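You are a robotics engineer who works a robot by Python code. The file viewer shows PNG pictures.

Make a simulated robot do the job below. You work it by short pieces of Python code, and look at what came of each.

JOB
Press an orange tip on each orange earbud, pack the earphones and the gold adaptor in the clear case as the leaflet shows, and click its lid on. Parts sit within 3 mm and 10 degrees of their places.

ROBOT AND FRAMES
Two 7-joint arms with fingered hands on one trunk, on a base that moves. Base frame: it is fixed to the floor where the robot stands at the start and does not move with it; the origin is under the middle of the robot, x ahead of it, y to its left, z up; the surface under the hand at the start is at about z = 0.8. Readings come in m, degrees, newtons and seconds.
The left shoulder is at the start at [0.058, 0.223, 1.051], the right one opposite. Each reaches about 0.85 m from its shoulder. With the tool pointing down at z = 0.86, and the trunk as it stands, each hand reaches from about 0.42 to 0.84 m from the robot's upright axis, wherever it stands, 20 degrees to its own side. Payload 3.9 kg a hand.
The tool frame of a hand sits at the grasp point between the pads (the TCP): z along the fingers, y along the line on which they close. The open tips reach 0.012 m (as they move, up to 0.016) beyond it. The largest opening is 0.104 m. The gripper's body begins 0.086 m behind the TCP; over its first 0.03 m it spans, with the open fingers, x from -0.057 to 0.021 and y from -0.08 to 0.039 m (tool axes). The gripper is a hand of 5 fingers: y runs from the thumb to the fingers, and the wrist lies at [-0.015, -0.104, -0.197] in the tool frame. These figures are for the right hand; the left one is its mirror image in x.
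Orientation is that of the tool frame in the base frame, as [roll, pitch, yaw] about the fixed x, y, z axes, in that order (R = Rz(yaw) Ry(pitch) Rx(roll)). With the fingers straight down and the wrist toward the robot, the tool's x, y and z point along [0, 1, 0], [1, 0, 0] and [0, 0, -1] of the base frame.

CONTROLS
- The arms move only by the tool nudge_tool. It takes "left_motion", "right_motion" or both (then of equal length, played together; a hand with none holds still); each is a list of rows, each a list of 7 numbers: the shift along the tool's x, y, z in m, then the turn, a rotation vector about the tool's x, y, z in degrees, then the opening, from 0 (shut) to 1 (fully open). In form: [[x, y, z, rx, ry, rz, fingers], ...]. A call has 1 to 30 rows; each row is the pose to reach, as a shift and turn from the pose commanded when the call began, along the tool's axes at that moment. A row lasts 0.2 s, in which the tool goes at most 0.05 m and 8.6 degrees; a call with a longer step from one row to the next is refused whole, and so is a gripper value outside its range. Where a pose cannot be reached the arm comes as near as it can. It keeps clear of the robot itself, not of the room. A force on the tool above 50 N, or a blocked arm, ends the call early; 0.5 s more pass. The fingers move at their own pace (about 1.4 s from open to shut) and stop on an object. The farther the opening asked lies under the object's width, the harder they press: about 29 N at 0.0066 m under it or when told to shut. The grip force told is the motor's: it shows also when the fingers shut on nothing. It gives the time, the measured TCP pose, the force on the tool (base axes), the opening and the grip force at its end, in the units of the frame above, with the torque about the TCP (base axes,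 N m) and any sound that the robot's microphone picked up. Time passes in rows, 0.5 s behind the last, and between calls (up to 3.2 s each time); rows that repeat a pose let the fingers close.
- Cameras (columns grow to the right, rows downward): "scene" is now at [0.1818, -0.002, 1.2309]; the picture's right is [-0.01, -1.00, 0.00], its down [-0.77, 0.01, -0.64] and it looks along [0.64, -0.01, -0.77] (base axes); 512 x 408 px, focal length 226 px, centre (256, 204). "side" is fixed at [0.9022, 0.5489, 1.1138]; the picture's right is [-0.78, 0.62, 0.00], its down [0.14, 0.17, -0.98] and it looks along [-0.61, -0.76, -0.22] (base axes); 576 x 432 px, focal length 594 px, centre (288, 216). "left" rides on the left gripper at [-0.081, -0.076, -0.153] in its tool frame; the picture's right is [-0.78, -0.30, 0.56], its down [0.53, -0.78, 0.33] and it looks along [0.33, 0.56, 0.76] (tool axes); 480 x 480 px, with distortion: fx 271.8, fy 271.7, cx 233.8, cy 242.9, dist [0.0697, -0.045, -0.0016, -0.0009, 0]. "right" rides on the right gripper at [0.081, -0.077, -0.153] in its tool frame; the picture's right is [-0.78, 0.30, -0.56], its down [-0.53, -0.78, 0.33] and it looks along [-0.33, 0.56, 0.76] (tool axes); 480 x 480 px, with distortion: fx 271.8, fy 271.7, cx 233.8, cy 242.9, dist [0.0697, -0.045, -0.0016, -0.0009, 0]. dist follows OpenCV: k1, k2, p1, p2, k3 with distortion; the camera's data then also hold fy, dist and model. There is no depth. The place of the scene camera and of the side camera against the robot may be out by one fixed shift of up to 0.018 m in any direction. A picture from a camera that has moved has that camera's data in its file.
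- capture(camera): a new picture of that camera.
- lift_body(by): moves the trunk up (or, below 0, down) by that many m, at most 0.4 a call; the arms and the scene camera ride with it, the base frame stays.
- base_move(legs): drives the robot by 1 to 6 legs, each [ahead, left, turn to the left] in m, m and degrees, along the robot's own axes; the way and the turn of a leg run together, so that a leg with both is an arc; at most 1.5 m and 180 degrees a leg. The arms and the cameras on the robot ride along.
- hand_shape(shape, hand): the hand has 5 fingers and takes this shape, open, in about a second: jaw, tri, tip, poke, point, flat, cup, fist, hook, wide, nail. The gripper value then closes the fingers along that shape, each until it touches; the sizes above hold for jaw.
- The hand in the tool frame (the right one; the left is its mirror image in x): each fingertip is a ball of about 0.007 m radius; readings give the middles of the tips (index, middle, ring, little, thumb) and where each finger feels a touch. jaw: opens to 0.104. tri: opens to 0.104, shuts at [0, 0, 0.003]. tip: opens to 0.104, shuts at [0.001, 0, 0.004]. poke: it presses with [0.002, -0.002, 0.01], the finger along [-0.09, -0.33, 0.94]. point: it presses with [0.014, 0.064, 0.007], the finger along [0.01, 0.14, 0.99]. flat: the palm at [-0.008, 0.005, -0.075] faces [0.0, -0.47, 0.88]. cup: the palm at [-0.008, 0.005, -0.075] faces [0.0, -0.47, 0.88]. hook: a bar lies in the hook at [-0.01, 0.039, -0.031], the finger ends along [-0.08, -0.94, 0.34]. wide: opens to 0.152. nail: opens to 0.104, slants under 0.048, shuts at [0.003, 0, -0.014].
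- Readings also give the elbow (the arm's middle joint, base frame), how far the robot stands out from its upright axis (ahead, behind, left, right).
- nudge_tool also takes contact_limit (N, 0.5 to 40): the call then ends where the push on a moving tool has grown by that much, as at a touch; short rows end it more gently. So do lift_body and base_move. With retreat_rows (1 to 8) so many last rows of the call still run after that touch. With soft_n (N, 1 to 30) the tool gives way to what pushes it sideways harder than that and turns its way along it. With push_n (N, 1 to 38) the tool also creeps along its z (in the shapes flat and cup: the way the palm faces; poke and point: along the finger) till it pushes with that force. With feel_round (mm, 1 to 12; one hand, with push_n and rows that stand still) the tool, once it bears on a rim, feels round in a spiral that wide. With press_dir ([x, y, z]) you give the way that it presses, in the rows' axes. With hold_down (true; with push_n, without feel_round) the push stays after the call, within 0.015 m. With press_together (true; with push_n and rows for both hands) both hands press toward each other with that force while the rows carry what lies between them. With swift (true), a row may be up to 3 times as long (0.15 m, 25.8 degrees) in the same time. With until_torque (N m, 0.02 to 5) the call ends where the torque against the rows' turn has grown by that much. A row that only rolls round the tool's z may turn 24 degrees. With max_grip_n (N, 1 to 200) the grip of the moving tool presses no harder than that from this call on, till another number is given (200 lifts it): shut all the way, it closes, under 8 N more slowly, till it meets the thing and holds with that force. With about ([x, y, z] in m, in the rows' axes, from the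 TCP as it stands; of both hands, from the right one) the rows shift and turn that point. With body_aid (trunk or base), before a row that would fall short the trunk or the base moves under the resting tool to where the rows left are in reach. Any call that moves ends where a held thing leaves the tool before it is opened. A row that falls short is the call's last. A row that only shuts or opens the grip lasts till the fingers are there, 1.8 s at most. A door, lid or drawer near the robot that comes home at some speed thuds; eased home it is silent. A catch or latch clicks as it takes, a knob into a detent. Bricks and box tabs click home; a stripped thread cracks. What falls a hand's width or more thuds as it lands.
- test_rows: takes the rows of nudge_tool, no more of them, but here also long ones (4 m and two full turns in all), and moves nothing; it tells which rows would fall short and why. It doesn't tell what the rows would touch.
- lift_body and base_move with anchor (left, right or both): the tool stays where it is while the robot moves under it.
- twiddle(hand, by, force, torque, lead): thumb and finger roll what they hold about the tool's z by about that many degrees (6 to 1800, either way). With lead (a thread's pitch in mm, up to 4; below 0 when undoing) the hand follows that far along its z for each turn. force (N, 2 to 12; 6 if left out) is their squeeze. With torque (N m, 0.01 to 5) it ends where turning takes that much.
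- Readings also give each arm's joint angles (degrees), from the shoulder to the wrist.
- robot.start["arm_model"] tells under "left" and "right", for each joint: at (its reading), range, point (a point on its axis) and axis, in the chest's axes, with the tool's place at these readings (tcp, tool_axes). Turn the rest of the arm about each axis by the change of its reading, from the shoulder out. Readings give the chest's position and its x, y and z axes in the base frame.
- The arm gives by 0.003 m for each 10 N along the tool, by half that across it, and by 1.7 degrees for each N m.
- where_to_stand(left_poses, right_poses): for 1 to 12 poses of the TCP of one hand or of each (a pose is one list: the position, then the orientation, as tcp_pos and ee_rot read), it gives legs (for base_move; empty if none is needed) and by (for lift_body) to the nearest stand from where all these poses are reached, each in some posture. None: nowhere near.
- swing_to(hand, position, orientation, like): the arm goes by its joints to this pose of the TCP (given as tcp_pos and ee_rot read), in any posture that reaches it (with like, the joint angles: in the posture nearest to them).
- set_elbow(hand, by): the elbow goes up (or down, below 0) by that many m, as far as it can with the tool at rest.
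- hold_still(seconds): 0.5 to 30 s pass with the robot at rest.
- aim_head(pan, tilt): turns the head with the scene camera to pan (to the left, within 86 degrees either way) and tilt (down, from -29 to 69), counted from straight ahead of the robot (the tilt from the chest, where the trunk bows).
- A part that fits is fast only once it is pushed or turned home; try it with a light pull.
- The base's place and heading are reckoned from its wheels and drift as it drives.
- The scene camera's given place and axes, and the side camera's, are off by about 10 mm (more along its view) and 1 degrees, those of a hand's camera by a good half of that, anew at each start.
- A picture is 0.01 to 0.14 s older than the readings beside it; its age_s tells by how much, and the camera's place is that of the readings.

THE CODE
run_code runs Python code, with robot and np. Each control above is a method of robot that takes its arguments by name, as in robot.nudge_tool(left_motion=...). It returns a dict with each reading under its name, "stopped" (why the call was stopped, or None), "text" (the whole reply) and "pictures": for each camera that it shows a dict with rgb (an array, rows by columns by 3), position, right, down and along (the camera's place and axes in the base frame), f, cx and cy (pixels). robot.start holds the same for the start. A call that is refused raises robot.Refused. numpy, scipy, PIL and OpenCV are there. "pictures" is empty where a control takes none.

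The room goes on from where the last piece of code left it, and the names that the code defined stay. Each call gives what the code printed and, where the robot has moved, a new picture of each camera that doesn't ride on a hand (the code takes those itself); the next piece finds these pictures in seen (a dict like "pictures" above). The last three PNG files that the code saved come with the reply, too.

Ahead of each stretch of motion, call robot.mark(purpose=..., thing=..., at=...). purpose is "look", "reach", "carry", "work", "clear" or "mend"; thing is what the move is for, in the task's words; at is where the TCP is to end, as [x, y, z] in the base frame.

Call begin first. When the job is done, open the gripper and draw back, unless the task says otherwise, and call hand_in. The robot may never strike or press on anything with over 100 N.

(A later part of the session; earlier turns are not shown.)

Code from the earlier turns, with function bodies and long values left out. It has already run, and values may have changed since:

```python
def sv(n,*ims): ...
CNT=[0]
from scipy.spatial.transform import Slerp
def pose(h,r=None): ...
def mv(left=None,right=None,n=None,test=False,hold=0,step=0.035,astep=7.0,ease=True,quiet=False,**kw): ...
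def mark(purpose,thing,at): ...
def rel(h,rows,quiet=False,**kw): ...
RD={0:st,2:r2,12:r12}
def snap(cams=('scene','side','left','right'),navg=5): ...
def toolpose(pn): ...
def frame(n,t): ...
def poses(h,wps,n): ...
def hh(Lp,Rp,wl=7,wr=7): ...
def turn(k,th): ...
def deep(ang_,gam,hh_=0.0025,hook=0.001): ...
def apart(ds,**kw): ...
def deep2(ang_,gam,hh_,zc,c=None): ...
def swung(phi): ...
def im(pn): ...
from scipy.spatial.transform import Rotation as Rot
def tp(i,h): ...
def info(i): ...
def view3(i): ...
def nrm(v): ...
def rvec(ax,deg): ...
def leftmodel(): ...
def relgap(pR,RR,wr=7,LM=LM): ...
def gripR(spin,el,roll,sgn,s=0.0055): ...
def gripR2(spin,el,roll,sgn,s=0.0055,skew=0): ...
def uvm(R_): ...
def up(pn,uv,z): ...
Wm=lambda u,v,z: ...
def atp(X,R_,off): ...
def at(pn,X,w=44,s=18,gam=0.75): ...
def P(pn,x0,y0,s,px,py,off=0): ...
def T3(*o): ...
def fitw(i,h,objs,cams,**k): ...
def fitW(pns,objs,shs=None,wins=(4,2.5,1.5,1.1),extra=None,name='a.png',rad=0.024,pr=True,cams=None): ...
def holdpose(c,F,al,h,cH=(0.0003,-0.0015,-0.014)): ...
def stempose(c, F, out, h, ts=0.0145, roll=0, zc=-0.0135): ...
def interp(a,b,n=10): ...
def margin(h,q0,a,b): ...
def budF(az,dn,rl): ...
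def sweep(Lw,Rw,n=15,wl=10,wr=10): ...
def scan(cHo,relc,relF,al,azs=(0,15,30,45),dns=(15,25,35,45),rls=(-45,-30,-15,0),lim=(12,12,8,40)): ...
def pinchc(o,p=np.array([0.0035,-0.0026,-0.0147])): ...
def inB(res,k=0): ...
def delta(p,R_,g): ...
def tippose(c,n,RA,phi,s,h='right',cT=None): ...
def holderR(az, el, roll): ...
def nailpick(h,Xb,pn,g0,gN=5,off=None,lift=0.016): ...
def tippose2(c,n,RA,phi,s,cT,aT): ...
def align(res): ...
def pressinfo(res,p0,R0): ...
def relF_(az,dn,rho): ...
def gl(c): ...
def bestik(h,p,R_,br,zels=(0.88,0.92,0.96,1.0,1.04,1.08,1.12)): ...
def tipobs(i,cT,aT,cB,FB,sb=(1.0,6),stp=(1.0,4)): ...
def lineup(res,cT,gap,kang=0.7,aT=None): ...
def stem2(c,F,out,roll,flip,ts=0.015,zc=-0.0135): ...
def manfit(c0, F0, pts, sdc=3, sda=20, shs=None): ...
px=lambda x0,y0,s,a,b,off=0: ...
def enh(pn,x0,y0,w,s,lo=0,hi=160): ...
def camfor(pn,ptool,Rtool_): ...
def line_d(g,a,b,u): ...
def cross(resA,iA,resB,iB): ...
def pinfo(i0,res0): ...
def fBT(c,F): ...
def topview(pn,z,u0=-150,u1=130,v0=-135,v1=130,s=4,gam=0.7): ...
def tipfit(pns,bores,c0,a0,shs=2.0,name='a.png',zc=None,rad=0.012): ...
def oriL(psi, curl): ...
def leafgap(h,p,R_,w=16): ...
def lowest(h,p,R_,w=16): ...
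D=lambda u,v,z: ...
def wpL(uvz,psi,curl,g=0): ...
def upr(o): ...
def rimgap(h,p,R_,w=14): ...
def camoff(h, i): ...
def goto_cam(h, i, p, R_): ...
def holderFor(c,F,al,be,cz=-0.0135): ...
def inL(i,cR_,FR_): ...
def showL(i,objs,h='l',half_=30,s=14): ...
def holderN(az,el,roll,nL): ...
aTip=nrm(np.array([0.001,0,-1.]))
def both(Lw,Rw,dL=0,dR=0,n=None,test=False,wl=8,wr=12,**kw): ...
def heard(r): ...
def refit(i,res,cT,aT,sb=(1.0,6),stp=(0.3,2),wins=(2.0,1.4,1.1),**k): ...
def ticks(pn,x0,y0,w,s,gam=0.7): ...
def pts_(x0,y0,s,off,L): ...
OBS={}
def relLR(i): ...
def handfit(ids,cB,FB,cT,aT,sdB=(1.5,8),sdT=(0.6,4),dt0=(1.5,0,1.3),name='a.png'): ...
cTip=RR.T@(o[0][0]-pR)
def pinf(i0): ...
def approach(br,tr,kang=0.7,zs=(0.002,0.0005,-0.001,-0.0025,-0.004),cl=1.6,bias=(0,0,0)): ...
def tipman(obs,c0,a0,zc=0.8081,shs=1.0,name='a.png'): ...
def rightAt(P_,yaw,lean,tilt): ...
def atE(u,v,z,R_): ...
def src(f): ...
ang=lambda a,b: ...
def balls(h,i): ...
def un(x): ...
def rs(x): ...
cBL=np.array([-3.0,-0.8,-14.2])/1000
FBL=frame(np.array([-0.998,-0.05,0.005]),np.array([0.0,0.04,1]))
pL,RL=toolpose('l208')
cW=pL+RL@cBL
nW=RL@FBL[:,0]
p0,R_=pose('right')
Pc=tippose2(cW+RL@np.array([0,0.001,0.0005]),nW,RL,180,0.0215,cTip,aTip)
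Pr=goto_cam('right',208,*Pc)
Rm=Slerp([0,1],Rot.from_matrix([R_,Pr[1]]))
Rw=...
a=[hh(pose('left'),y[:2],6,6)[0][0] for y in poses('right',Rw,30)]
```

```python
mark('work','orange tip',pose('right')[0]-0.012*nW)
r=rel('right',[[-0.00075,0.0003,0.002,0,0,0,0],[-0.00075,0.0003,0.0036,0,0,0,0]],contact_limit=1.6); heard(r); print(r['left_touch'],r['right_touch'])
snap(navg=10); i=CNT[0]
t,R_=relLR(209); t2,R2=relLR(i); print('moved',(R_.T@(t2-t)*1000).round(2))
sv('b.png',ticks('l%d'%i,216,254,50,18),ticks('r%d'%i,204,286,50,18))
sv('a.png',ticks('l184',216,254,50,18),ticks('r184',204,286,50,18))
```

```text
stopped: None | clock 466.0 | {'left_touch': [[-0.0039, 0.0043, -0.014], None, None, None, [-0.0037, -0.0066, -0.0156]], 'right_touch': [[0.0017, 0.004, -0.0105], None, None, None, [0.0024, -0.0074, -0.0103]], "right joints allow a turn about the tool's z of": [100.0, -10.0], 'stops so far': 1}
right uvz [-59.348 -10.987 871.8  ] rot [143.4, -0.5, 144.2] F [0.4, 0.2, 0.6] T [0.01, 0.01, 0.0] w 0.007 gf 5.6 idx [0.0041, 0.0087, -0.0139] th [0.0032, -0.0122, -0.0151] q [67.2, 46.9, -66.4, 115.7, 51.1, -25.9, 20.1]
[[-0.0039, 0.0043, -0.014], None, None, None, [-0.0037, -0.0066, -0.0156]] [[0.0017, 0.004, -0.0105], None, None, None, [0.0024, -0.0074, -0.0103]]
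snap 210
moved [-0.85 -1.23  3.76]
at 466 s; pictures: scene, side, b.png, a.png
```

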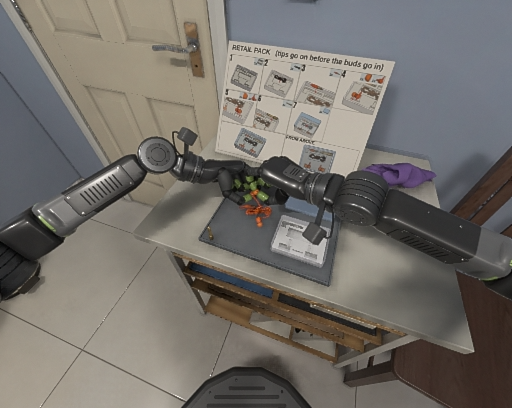

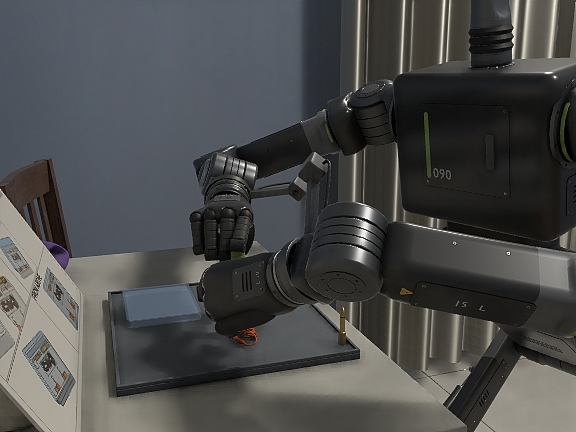

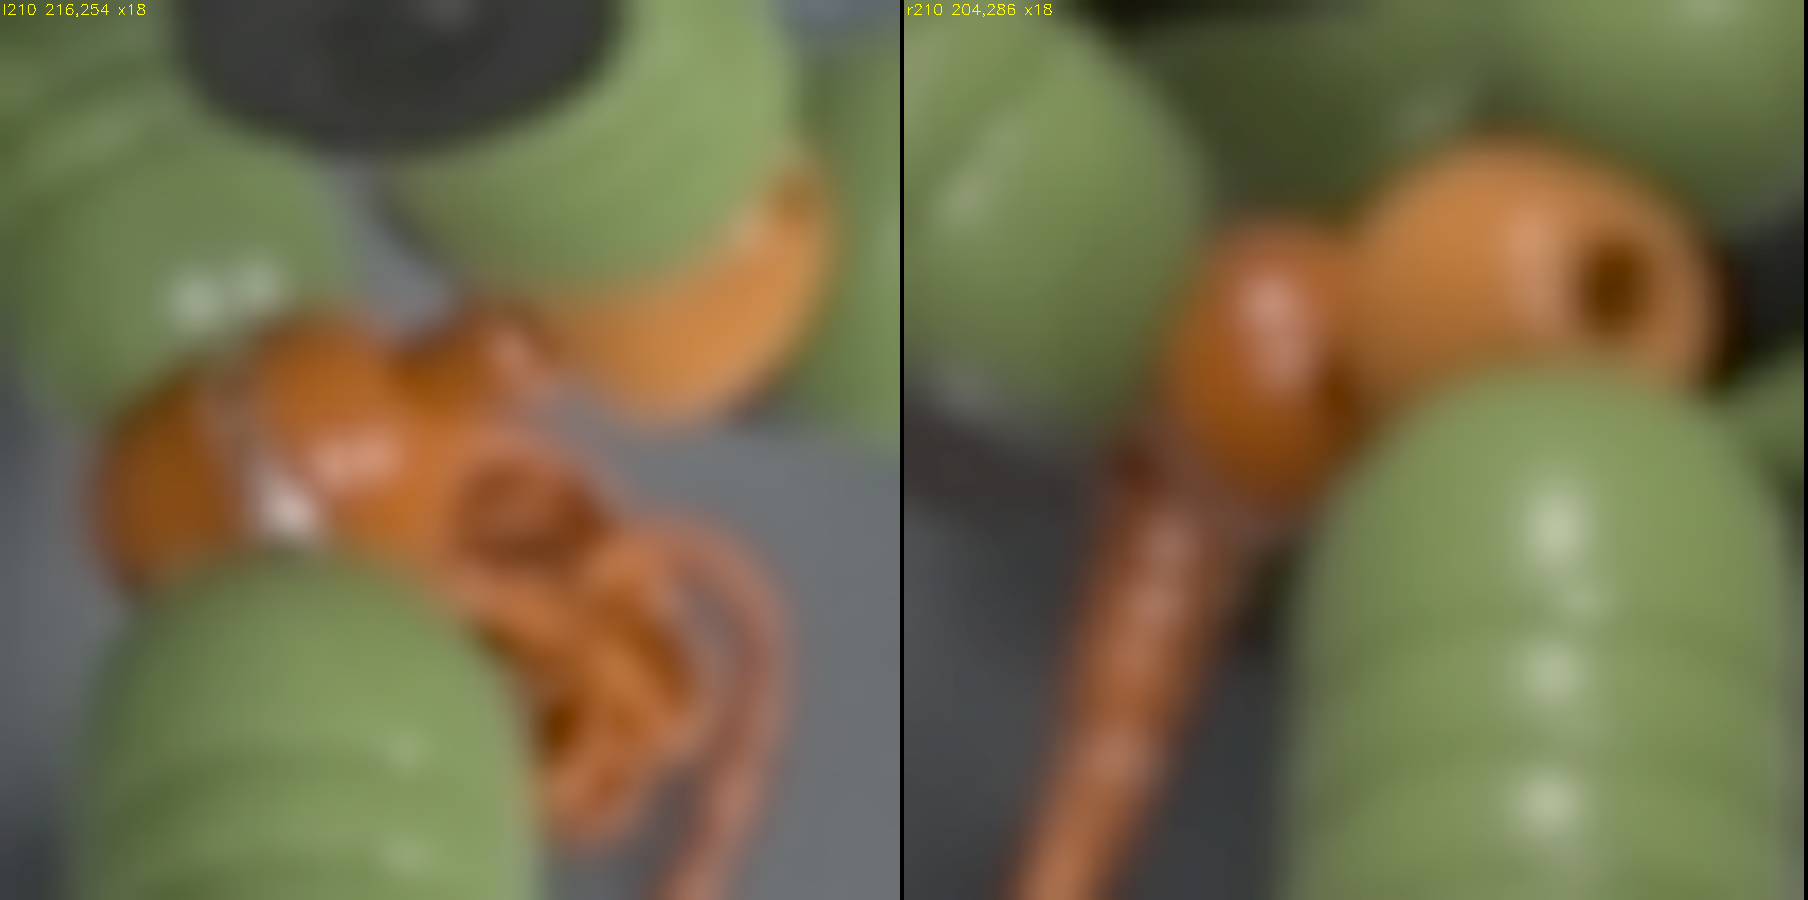

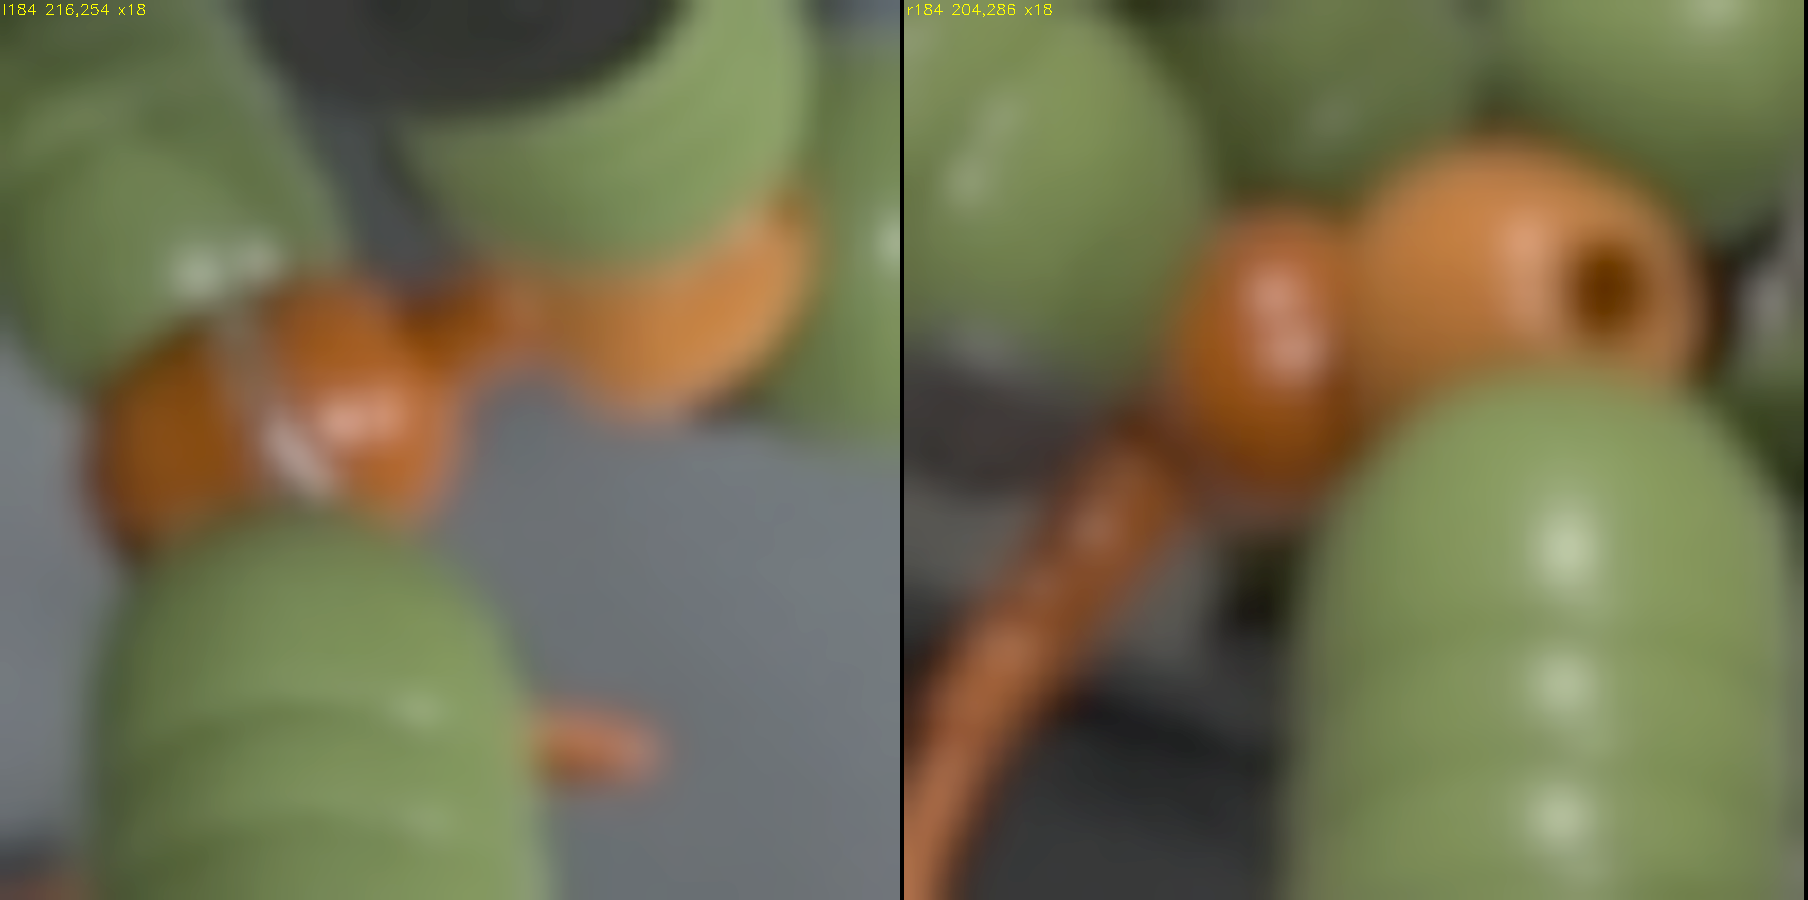

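```python
r=rel('right',[[0.00005,-0.0004,0.0008,0,0,0,0],[0.00005,-0.0004,0.002,0,0,0,0],[0.00005,-0.0004,0.0033,0,0,0,0]],contact_limit=1.6,max_grip_n=8); heard(r); print(r['left_touch'],r['right_touch'])
pinf(210); i=CNT[0]
sv('b.png',ticks('l%d'%i,216,254,50,18),ticks('r%d'%i,204,286,50,18))
sv('a.png',ticks('l185',216,254,50,18),ticks('r185',204,286,50,18))
for k in range(184,191):
    r_=RD[k]; R1=toolpose('r%d'%k)[1]; t,R_=relLR(k); t0,R0_=relLR(184)
    print(k,r_['clock'],(R0_.T@(t-t0)*1000).round(1),(R1.T@np.array(r_.get('right_mean force',r_['right_wrist_force']))).round(1))
```

```text
stopped: None | clock 467.1 | {'left_touch': [[-0.0037, 0.0039, -0.0147], None, None, None, [-0.0031, -0.0074, -0.0146]], 'right_touch': [[0.0029, 0.0047, -0.0113], None, None, None, [0.0033, -0.007, -0.0108]], "right joints allow a turn about the tool's z of": [100.0, -10.0], 'stops so far': 1}
right uvz [-59.456  -9.852 869.4  ] rot [143.4, -0.5, 144.2] F [-0.4, 0.8, 0.6] T [0.01, 0.02, -0.02] w 0.0064 gf 7.9 idx [0.0041, 0.0087, -0.0139] th [0.0032, -0.0122, -0.0151] q [67.0, 46.7, -66.5, 115.3, 51.0, -25.6, 19.9]
[[-0.0037, 0.0039, -0.0147], None, None, None, [-0.0031, -0.0074, -0.0146]] [[0.0029, 0.0047, -0.0113], None, None, None, [0.0033, -0.007, -0.0108]]
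snap 211
R went [-1.2  1.   2.9] L went [-0.2  0.   0.3]
last F on R [ 0.8  0.7 -0.2] on L [-0.5  0.1  0.7] wL 0.0051 13.8 wR 0.0064 7.9
184 400.9 [0. 0. 0.] [0.6 0.1 0.4]
185 402.5 [-0.2  0.4  3.1] [ 0.6  0.1 -1.7]
186 403.9 [0.4 1.8 3.5] [-1.4 -0.2 -3.1]
187 405.9 [ 2.2  1.8 12.3] [ 0.  -0.9 -7.2]
188 407.2 [1.4 0.9 9.4] [-1.  -0.5 -4.6]
189 408.7 [1.  0.6 5. ] [ 0.2 -0.5  2.8]
190 411.0 [1.5 2.8 7.9] [-0.2 -0.1 -0.2]
at 467 s; pictures: scene, side, b.png, a.png
```

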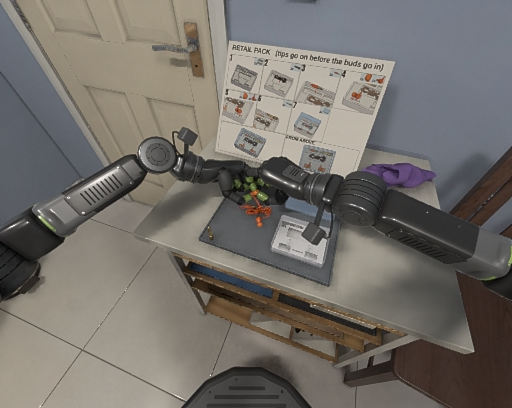

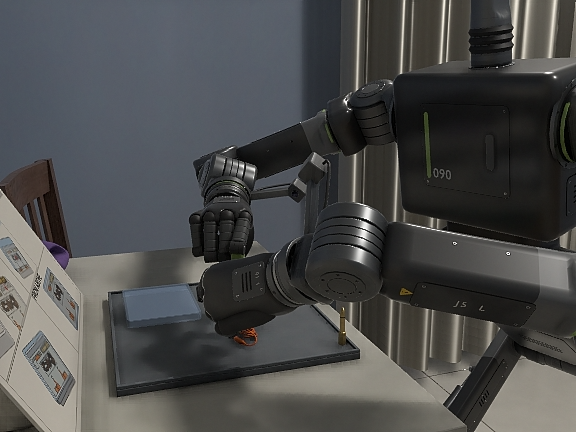

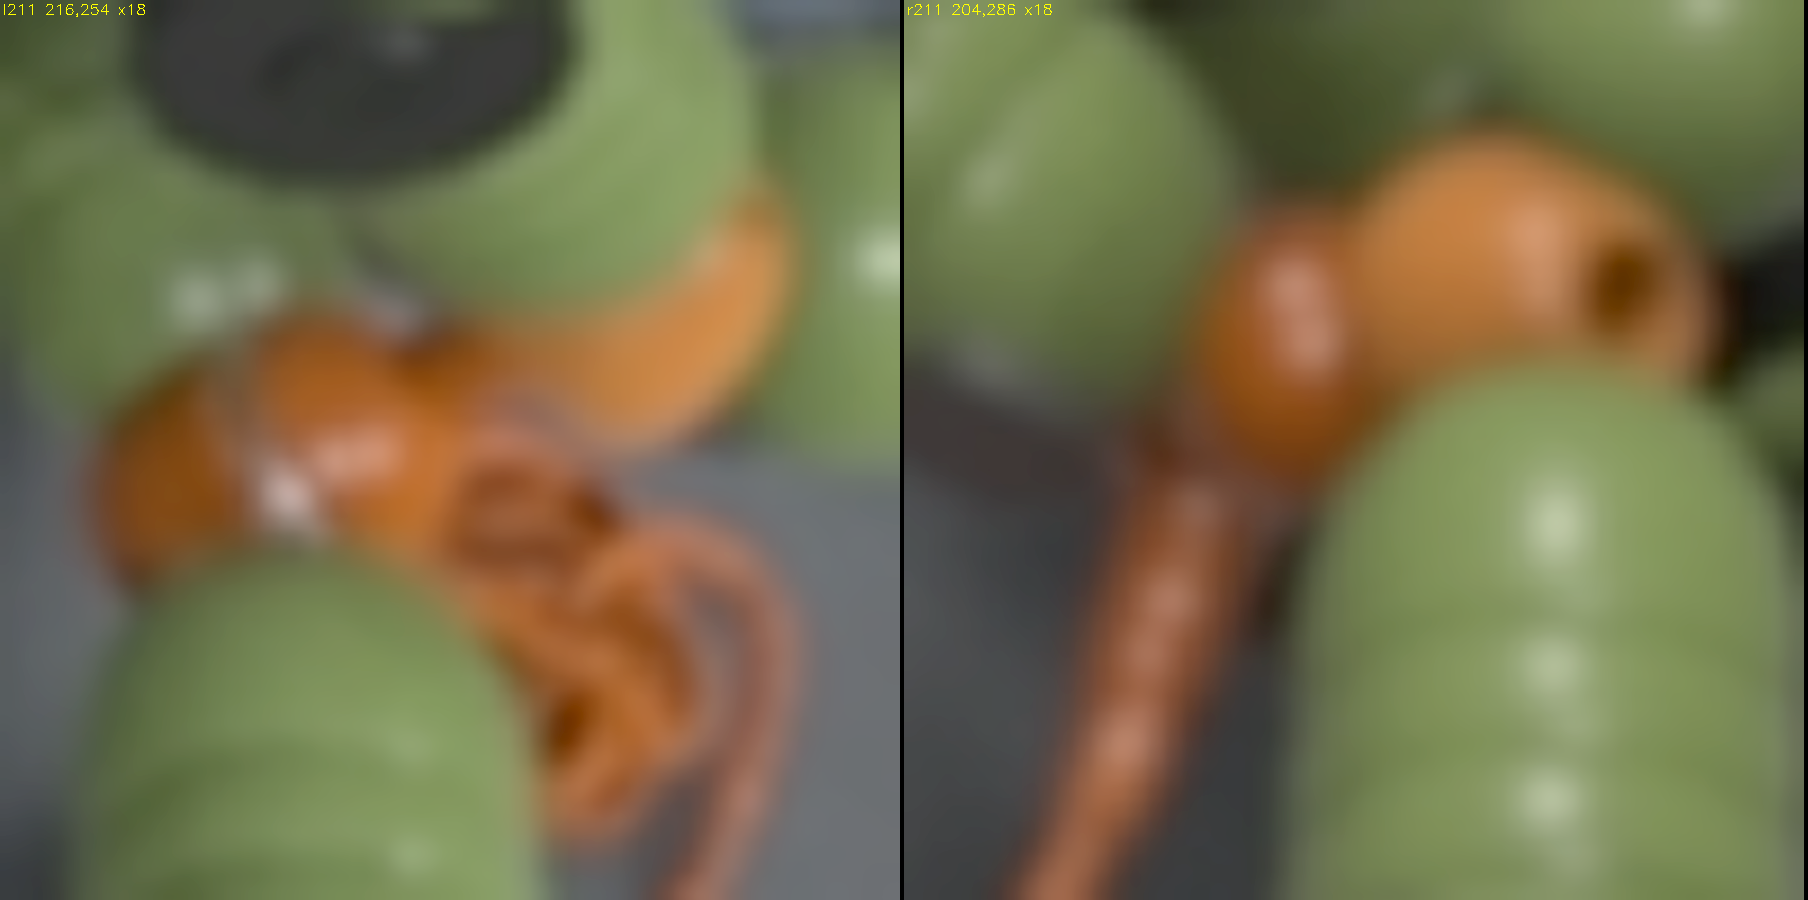

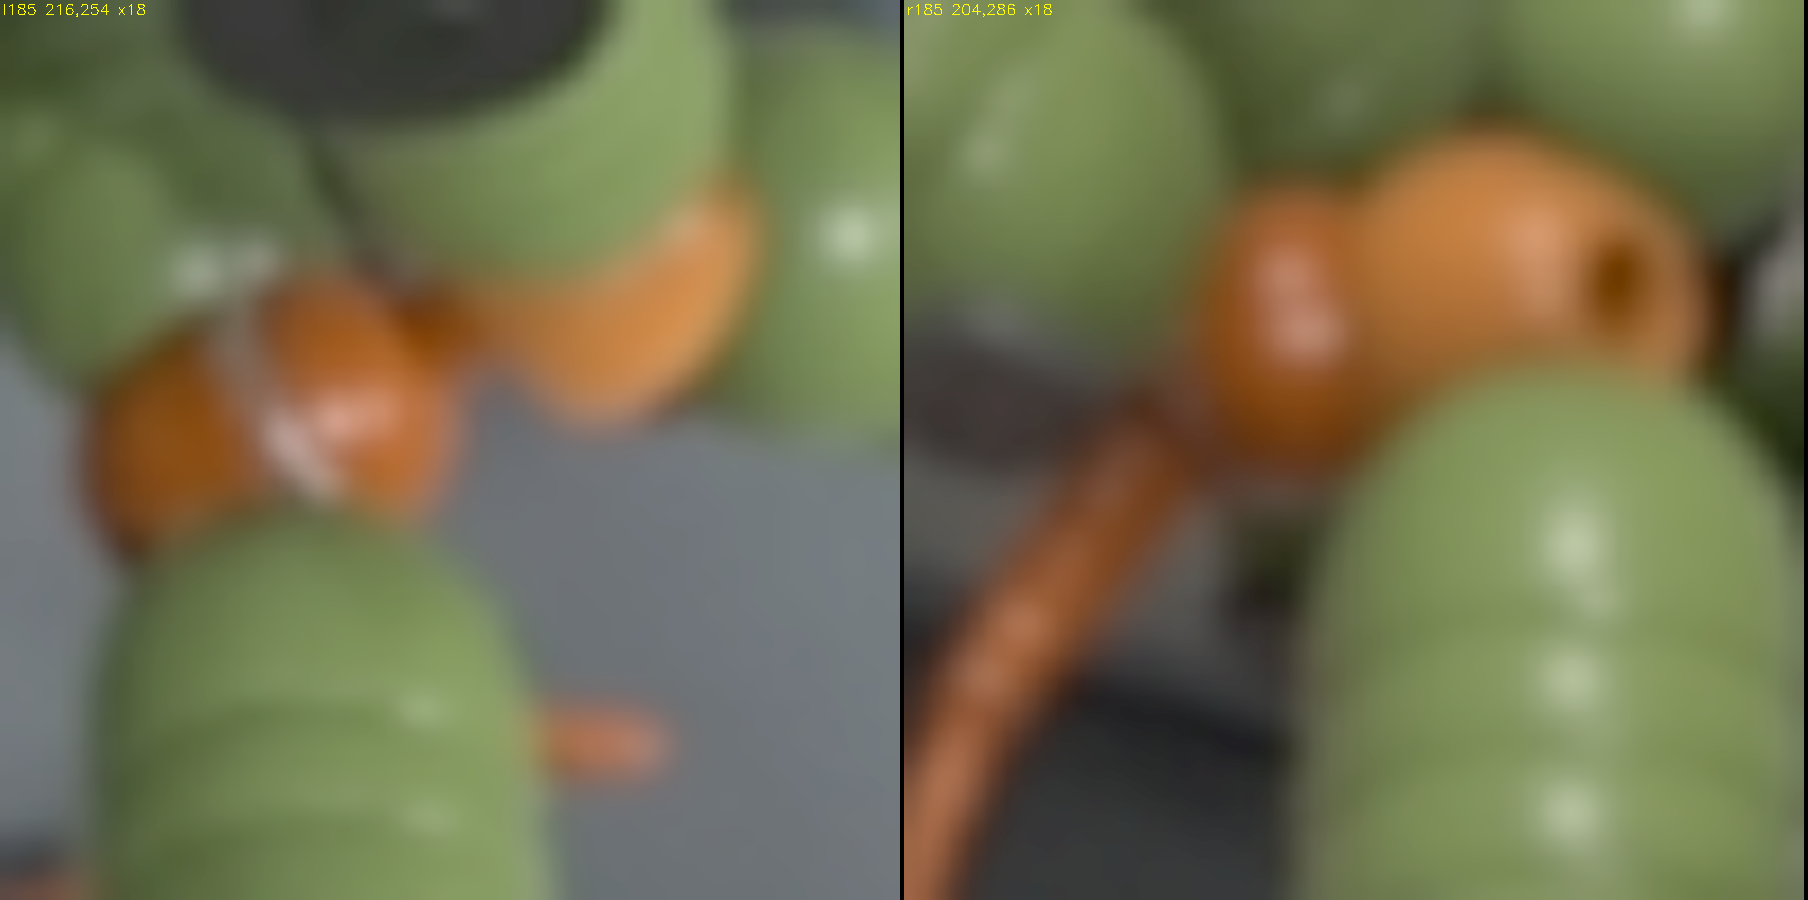

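```python
r=rel('right',[[0,-0.0002,0,0,0,0,0]]*6,push_n=3,max_grip_n=9); heard(r); print(r['left_touch'],r['right_touch'])
pinf(210); i=CNT[0]
sv('b.png',ticks('l%d'%i,216,254,50,18),ticks('r%d'%i,204,286,50,18))
sv('a.png',ticks('l186',216,254,50,18),ticks('r186',204,286,50,18))
```

```text
stopped: None | clock 468.4 | {'left_mean force': [1.18, 0.56, 0.11], 'left_touch': [[-0.0049, 0.0041, -0.0141], None, None, None, [-0.0031, -0.0066, -0.0154]], 'right_mean force': [-1.15, -0.58, 1.74], 'right_touch': [[0.0037, 0.0039, -0.0108], None, None, None, [0.0032, -0.0068, -0.0115]], "right joints allow a turn about the tool's z of": [110.0, -10.0], 'stops so far': 1}
right uvz [-60.603  -9.644 868.7  ] rot [143.4, -0.5, 144.2] F [-0.7, -0.7, 2.1] T [-0.03, 0.0, 0.04] w 0.006 gf 9.5 idx [0.004, 0.0083, -0.0152] th [0.0032, -0.0122, -0.0151] q [66.8, 46.4, -66.5, 115.1, 50.7, -25.6, 19.9]
[[-0.0049, 0.0041, -0.0141], None, None, None, [-0.0031, -0.0066, -0.0154]] [[0.0037, 0.0039, -0.0108], None, None, None, [0.0032, -0.0068, -0.0115]]
snap 212
R went [-1.6  0.8  4.4] L went [0.  0.  0.5]
mean F on R [ 0.61  0.12 -2.08] on L [-0.63  0.99  0.59]
last F on R [ 0.2  0.5 -2.3] on L [0.7 1.3 2. ] wL 0.0051 13.7 wR 0.006 9.5
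at 468 s; pictures: scene, side, b.png, a.png
```

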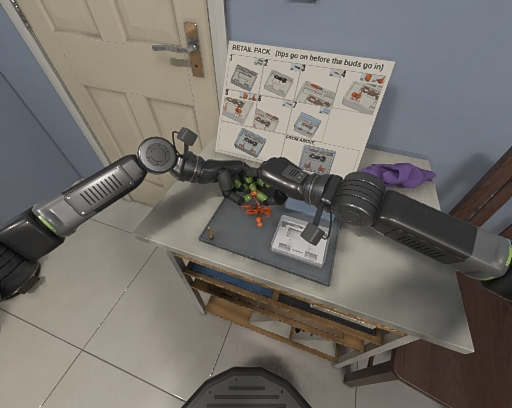

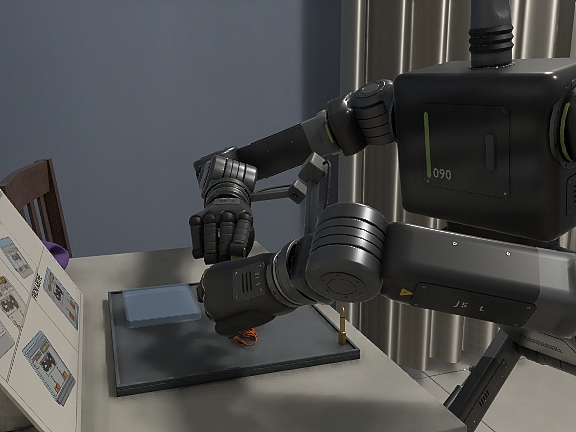

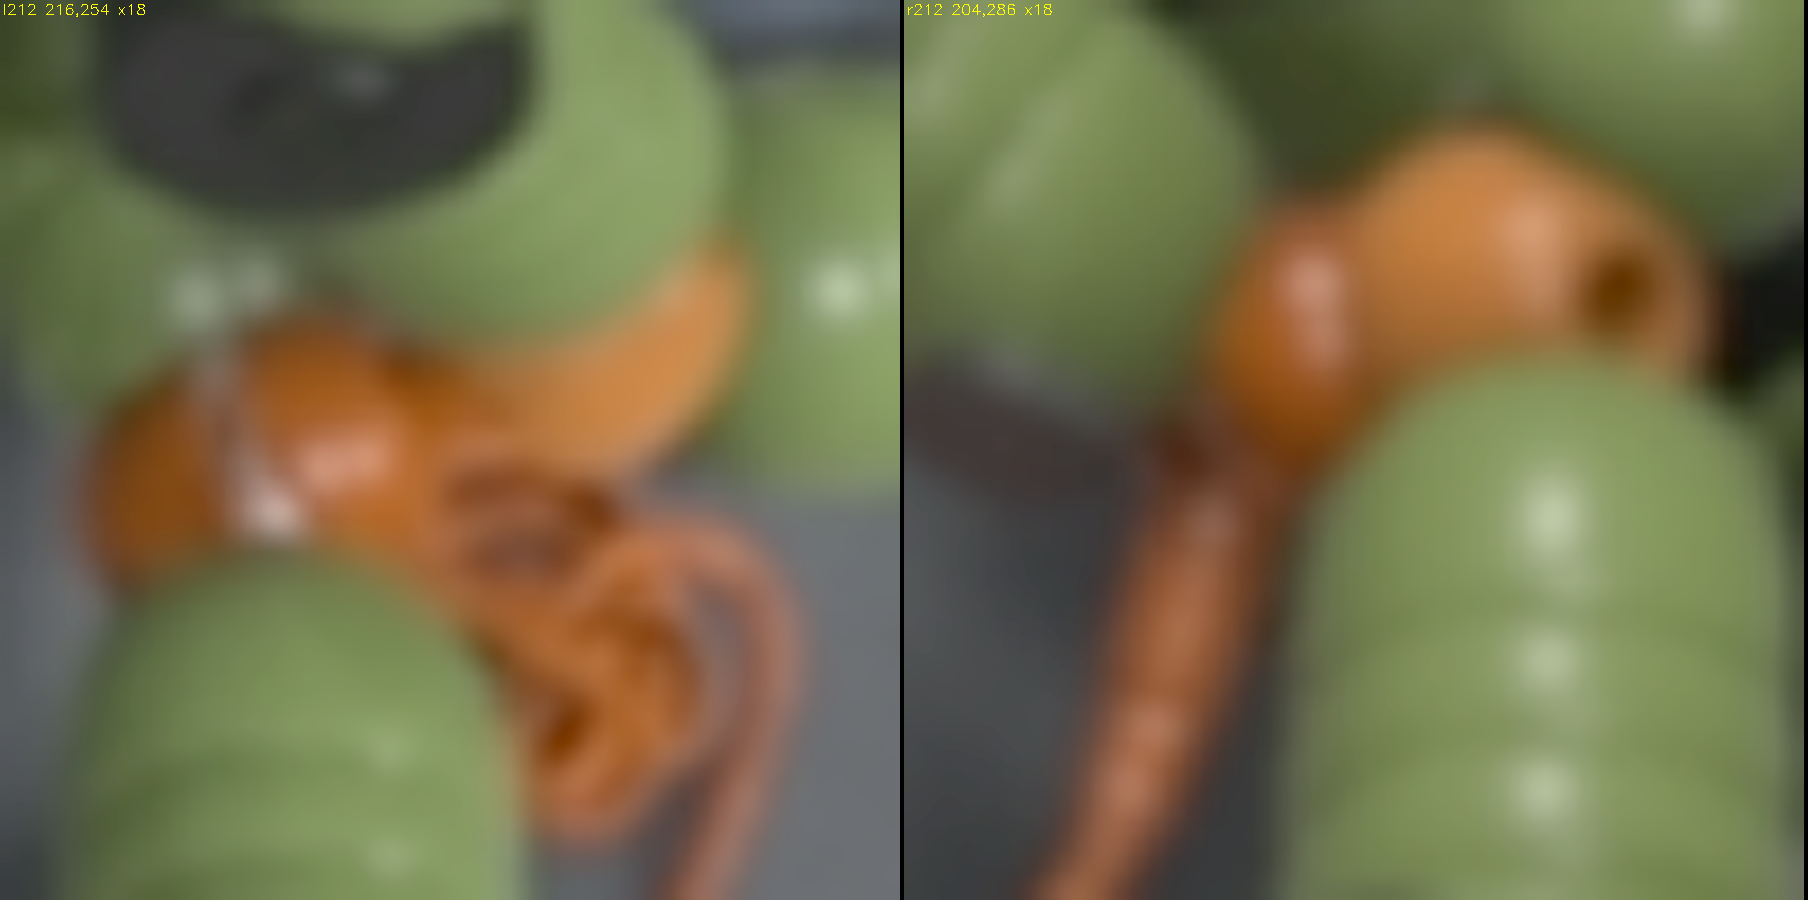

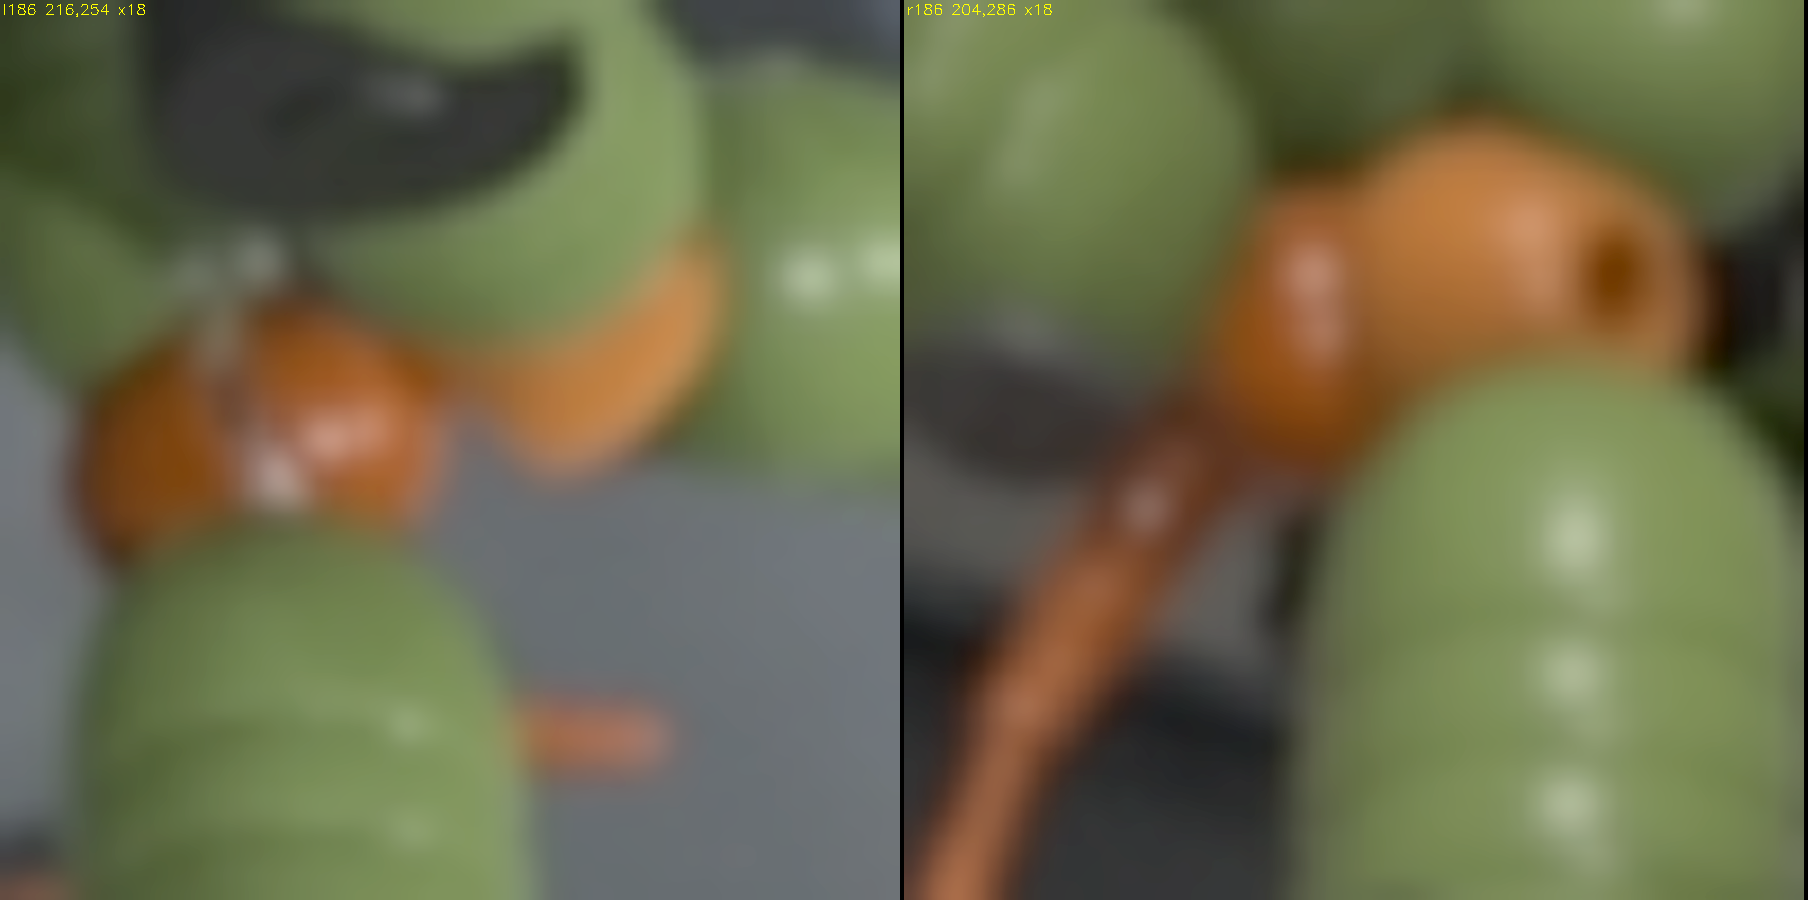

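```python
r=rel('right',[[0.0003,-0.0001,0,0,0,0,0]]*5,push_n=5,max_grip_n=11); heard(r); print(r['left_touch'],r['right_touch'])
pinf(210); i=CNT[0]
sv('b.png',ticks('l%d'%i,216,254,50,18),ticks('r%d'%i,204,286,50,18))
sv('a.png',ticks('l187',216,254,50,18),ticks('r187',204,286,50,18))
```

```text
stopped: None | clock 469.8 | {'left_mean force': [1.75, 1.49, 0.17], 'left_touch': [[-0.0028, 0.0034, -0.0135], None, None, None, [-0.0025, -0.0076, -0.0143]], 'right_mean force': [-1.38, -1.63, 2.86], 'right_touch': [[0.003, 0.0038, -0.012], None, None, None, [0.0026, -0.007, -0.0104]], "right joints allow a turn about the tool's z of": [110.0, -10.0], 'stops so far': 1}
right uvz [-61.925  -9.823 867.   ] rot [143.4, -0.5, 144.2] F [-2.5, -2.0, 3.4] T [0.0, 0.02, -0.04] w 0.0051 gf 10.5 idx [0.0043, 0.0079, -0.0142] th [0.0032, -0.0122, -0.0151] q [66.7, 46.1, -66.6, 114.8, 50.5, -25.4, 19.8]
[[-0.0028, 0.0034, -0.0135], None, None, None, [-0.0025, -0.0076, -0.0143]] [[0.003, 0.0038, -0.012], None, None, None, [0.0026, -0.007, -0.0104]]
snap 213
R went [-0.3 -0.2  5.3] L went [-1.  -1.3  1.6]
mean F on R [ 0.2   0.   -3.56] on L [-0.55  1.89  1.19]
last F on R [ 0.9 -0.4 -4.6] on L [0.3 2.  1.9] wL 0.005 13.8 wR 0.0051 10.5
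at 470 s; pictures: scene, side, b.png, a.png
```

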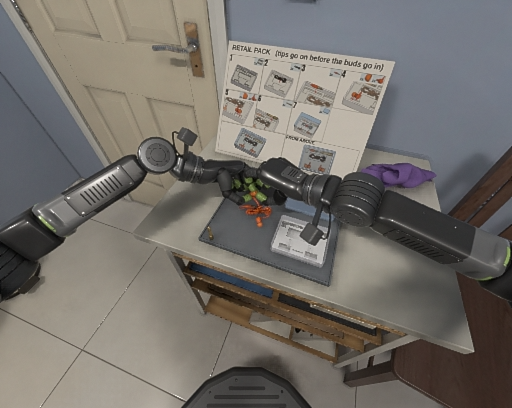

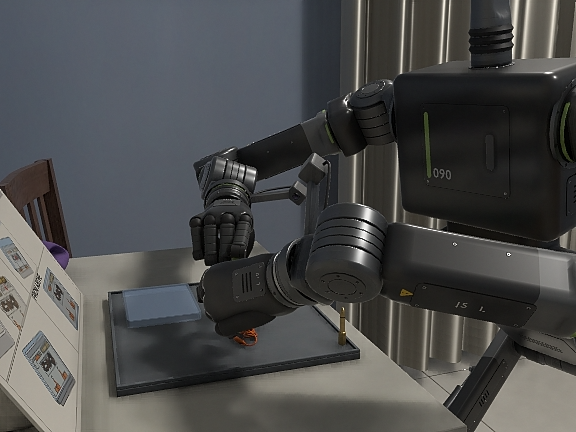

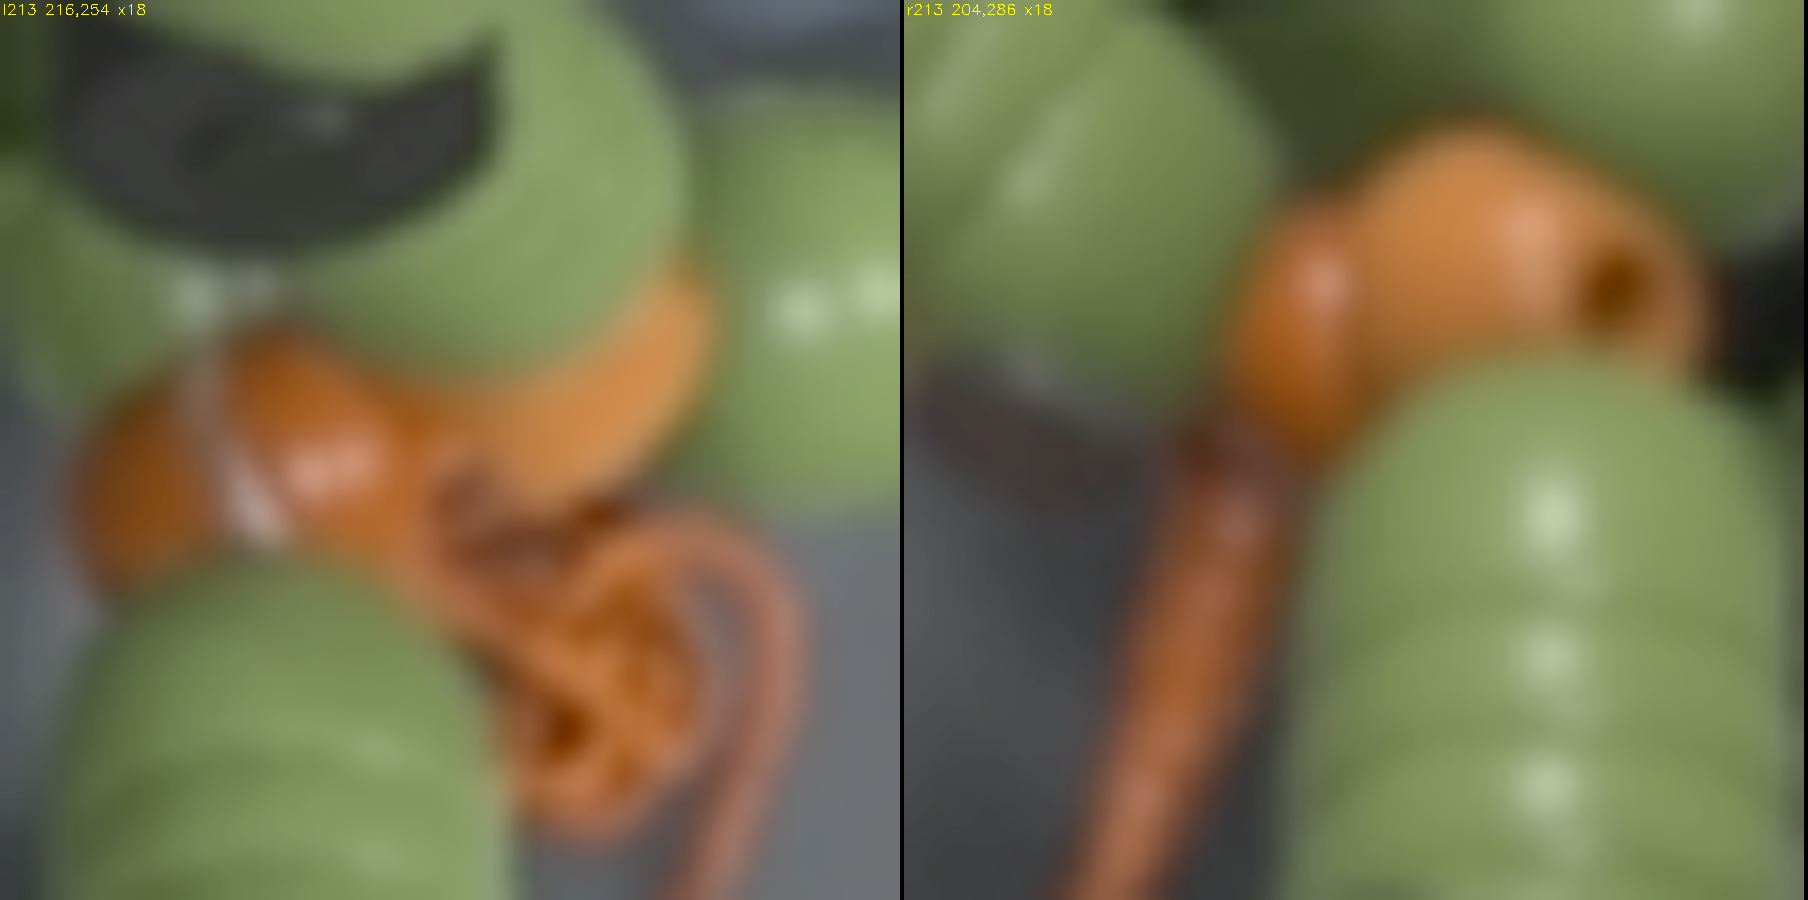

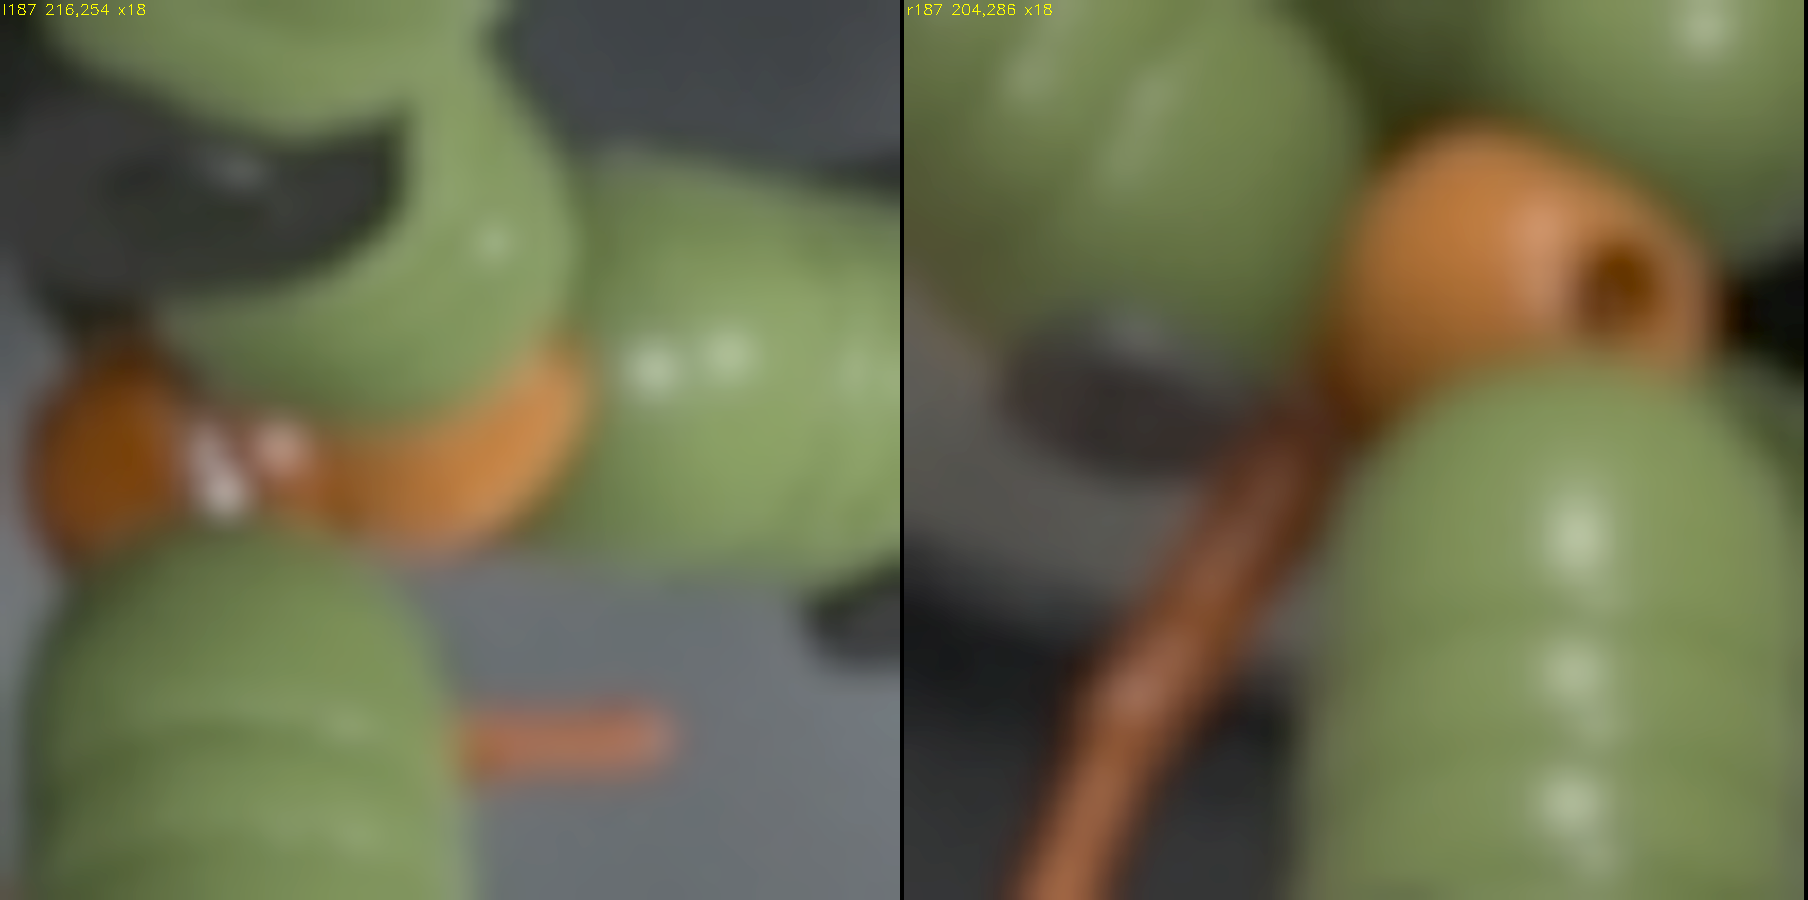

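```python
for k in list(range(184,191))+[210,211,212,213]:
    r_=RD[k]; print(k,r_.get('left_mean force'),r_.get('right_mean force'),r_['left_wrist_force'],r_['right_wrist_force'],r_['left_wrist_torque'])
```

```text
184 None None [-0.5, -0.9, -0.4] [-0.3, 0.6, -0.3] [0.0, 0.02, -0.02]
185 [1.27, 0.26, 0.19] [-1.1, -0.21, 1.45] [2.1, 0.0, 0.6] [-1.8, -0.1, 1.2] [0.0, 0.04, 0.01]
186 [0.14, 2.06, 0.29] [-0.21, -2.33, 2.56] [-0.3, 2.4, 0.3] [-0.5, -2.6, 3.2] [-0.08, -0.01, 0.02]
187 [3.42, 3.48, -0.45] [-3.26, -3.52, 5.49] [4.3, 4.2, -1.8] [-4.4, -4.7, 7.0] [-0.07, 0.11, 0.05]
188 [1.74, 2.6, -0.15] [-1.28, -2.81, 3.56] [1.8, 2.3, 0.4] [-0.7, -2.4, 3.5] [-0.05, 0.03, -0.01]
189 [-0.64, -0.95, 2.52] [0.74, 0.93, -2.61] [-0.9, -0.3, 1.9] [0.5, 0.6, -2.3] [0.06, -0.03, -0.02]
190 [-0.09, 0.5, 0.06] [0.04, -0.26, 0.11] [-0.1, -0.2, 0.1] [0.4, 0.4, -0.5] [0.02, 0.03, 0.0]
210 None None [0.2, -0.3, 0.0] [0.4, 0.2, 0.6] [0.0, 0.0, -0.01]
211 None None [0.7, 0.1, -0.5] [-0.4, 0.8, 0.6] [0.0, 0.0, 0.0]
212 [1.18, 0.56, 0.11] [-1.15, -0.58, 1.74] [0.7, 2.2, -0.8] [-0.7, -0.7, 2.1] [-0.02, 0.03, -0.01]
213 [1.75, 1.49, 0.17] [-1.38, -1.63, 2.86] [1.3, 2.4, -0.3] [-2.5, -2.0, 3.4] [-0.01, 0.03, 0.0]
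at 470 s; pictures: none, as the robot has not moved
```

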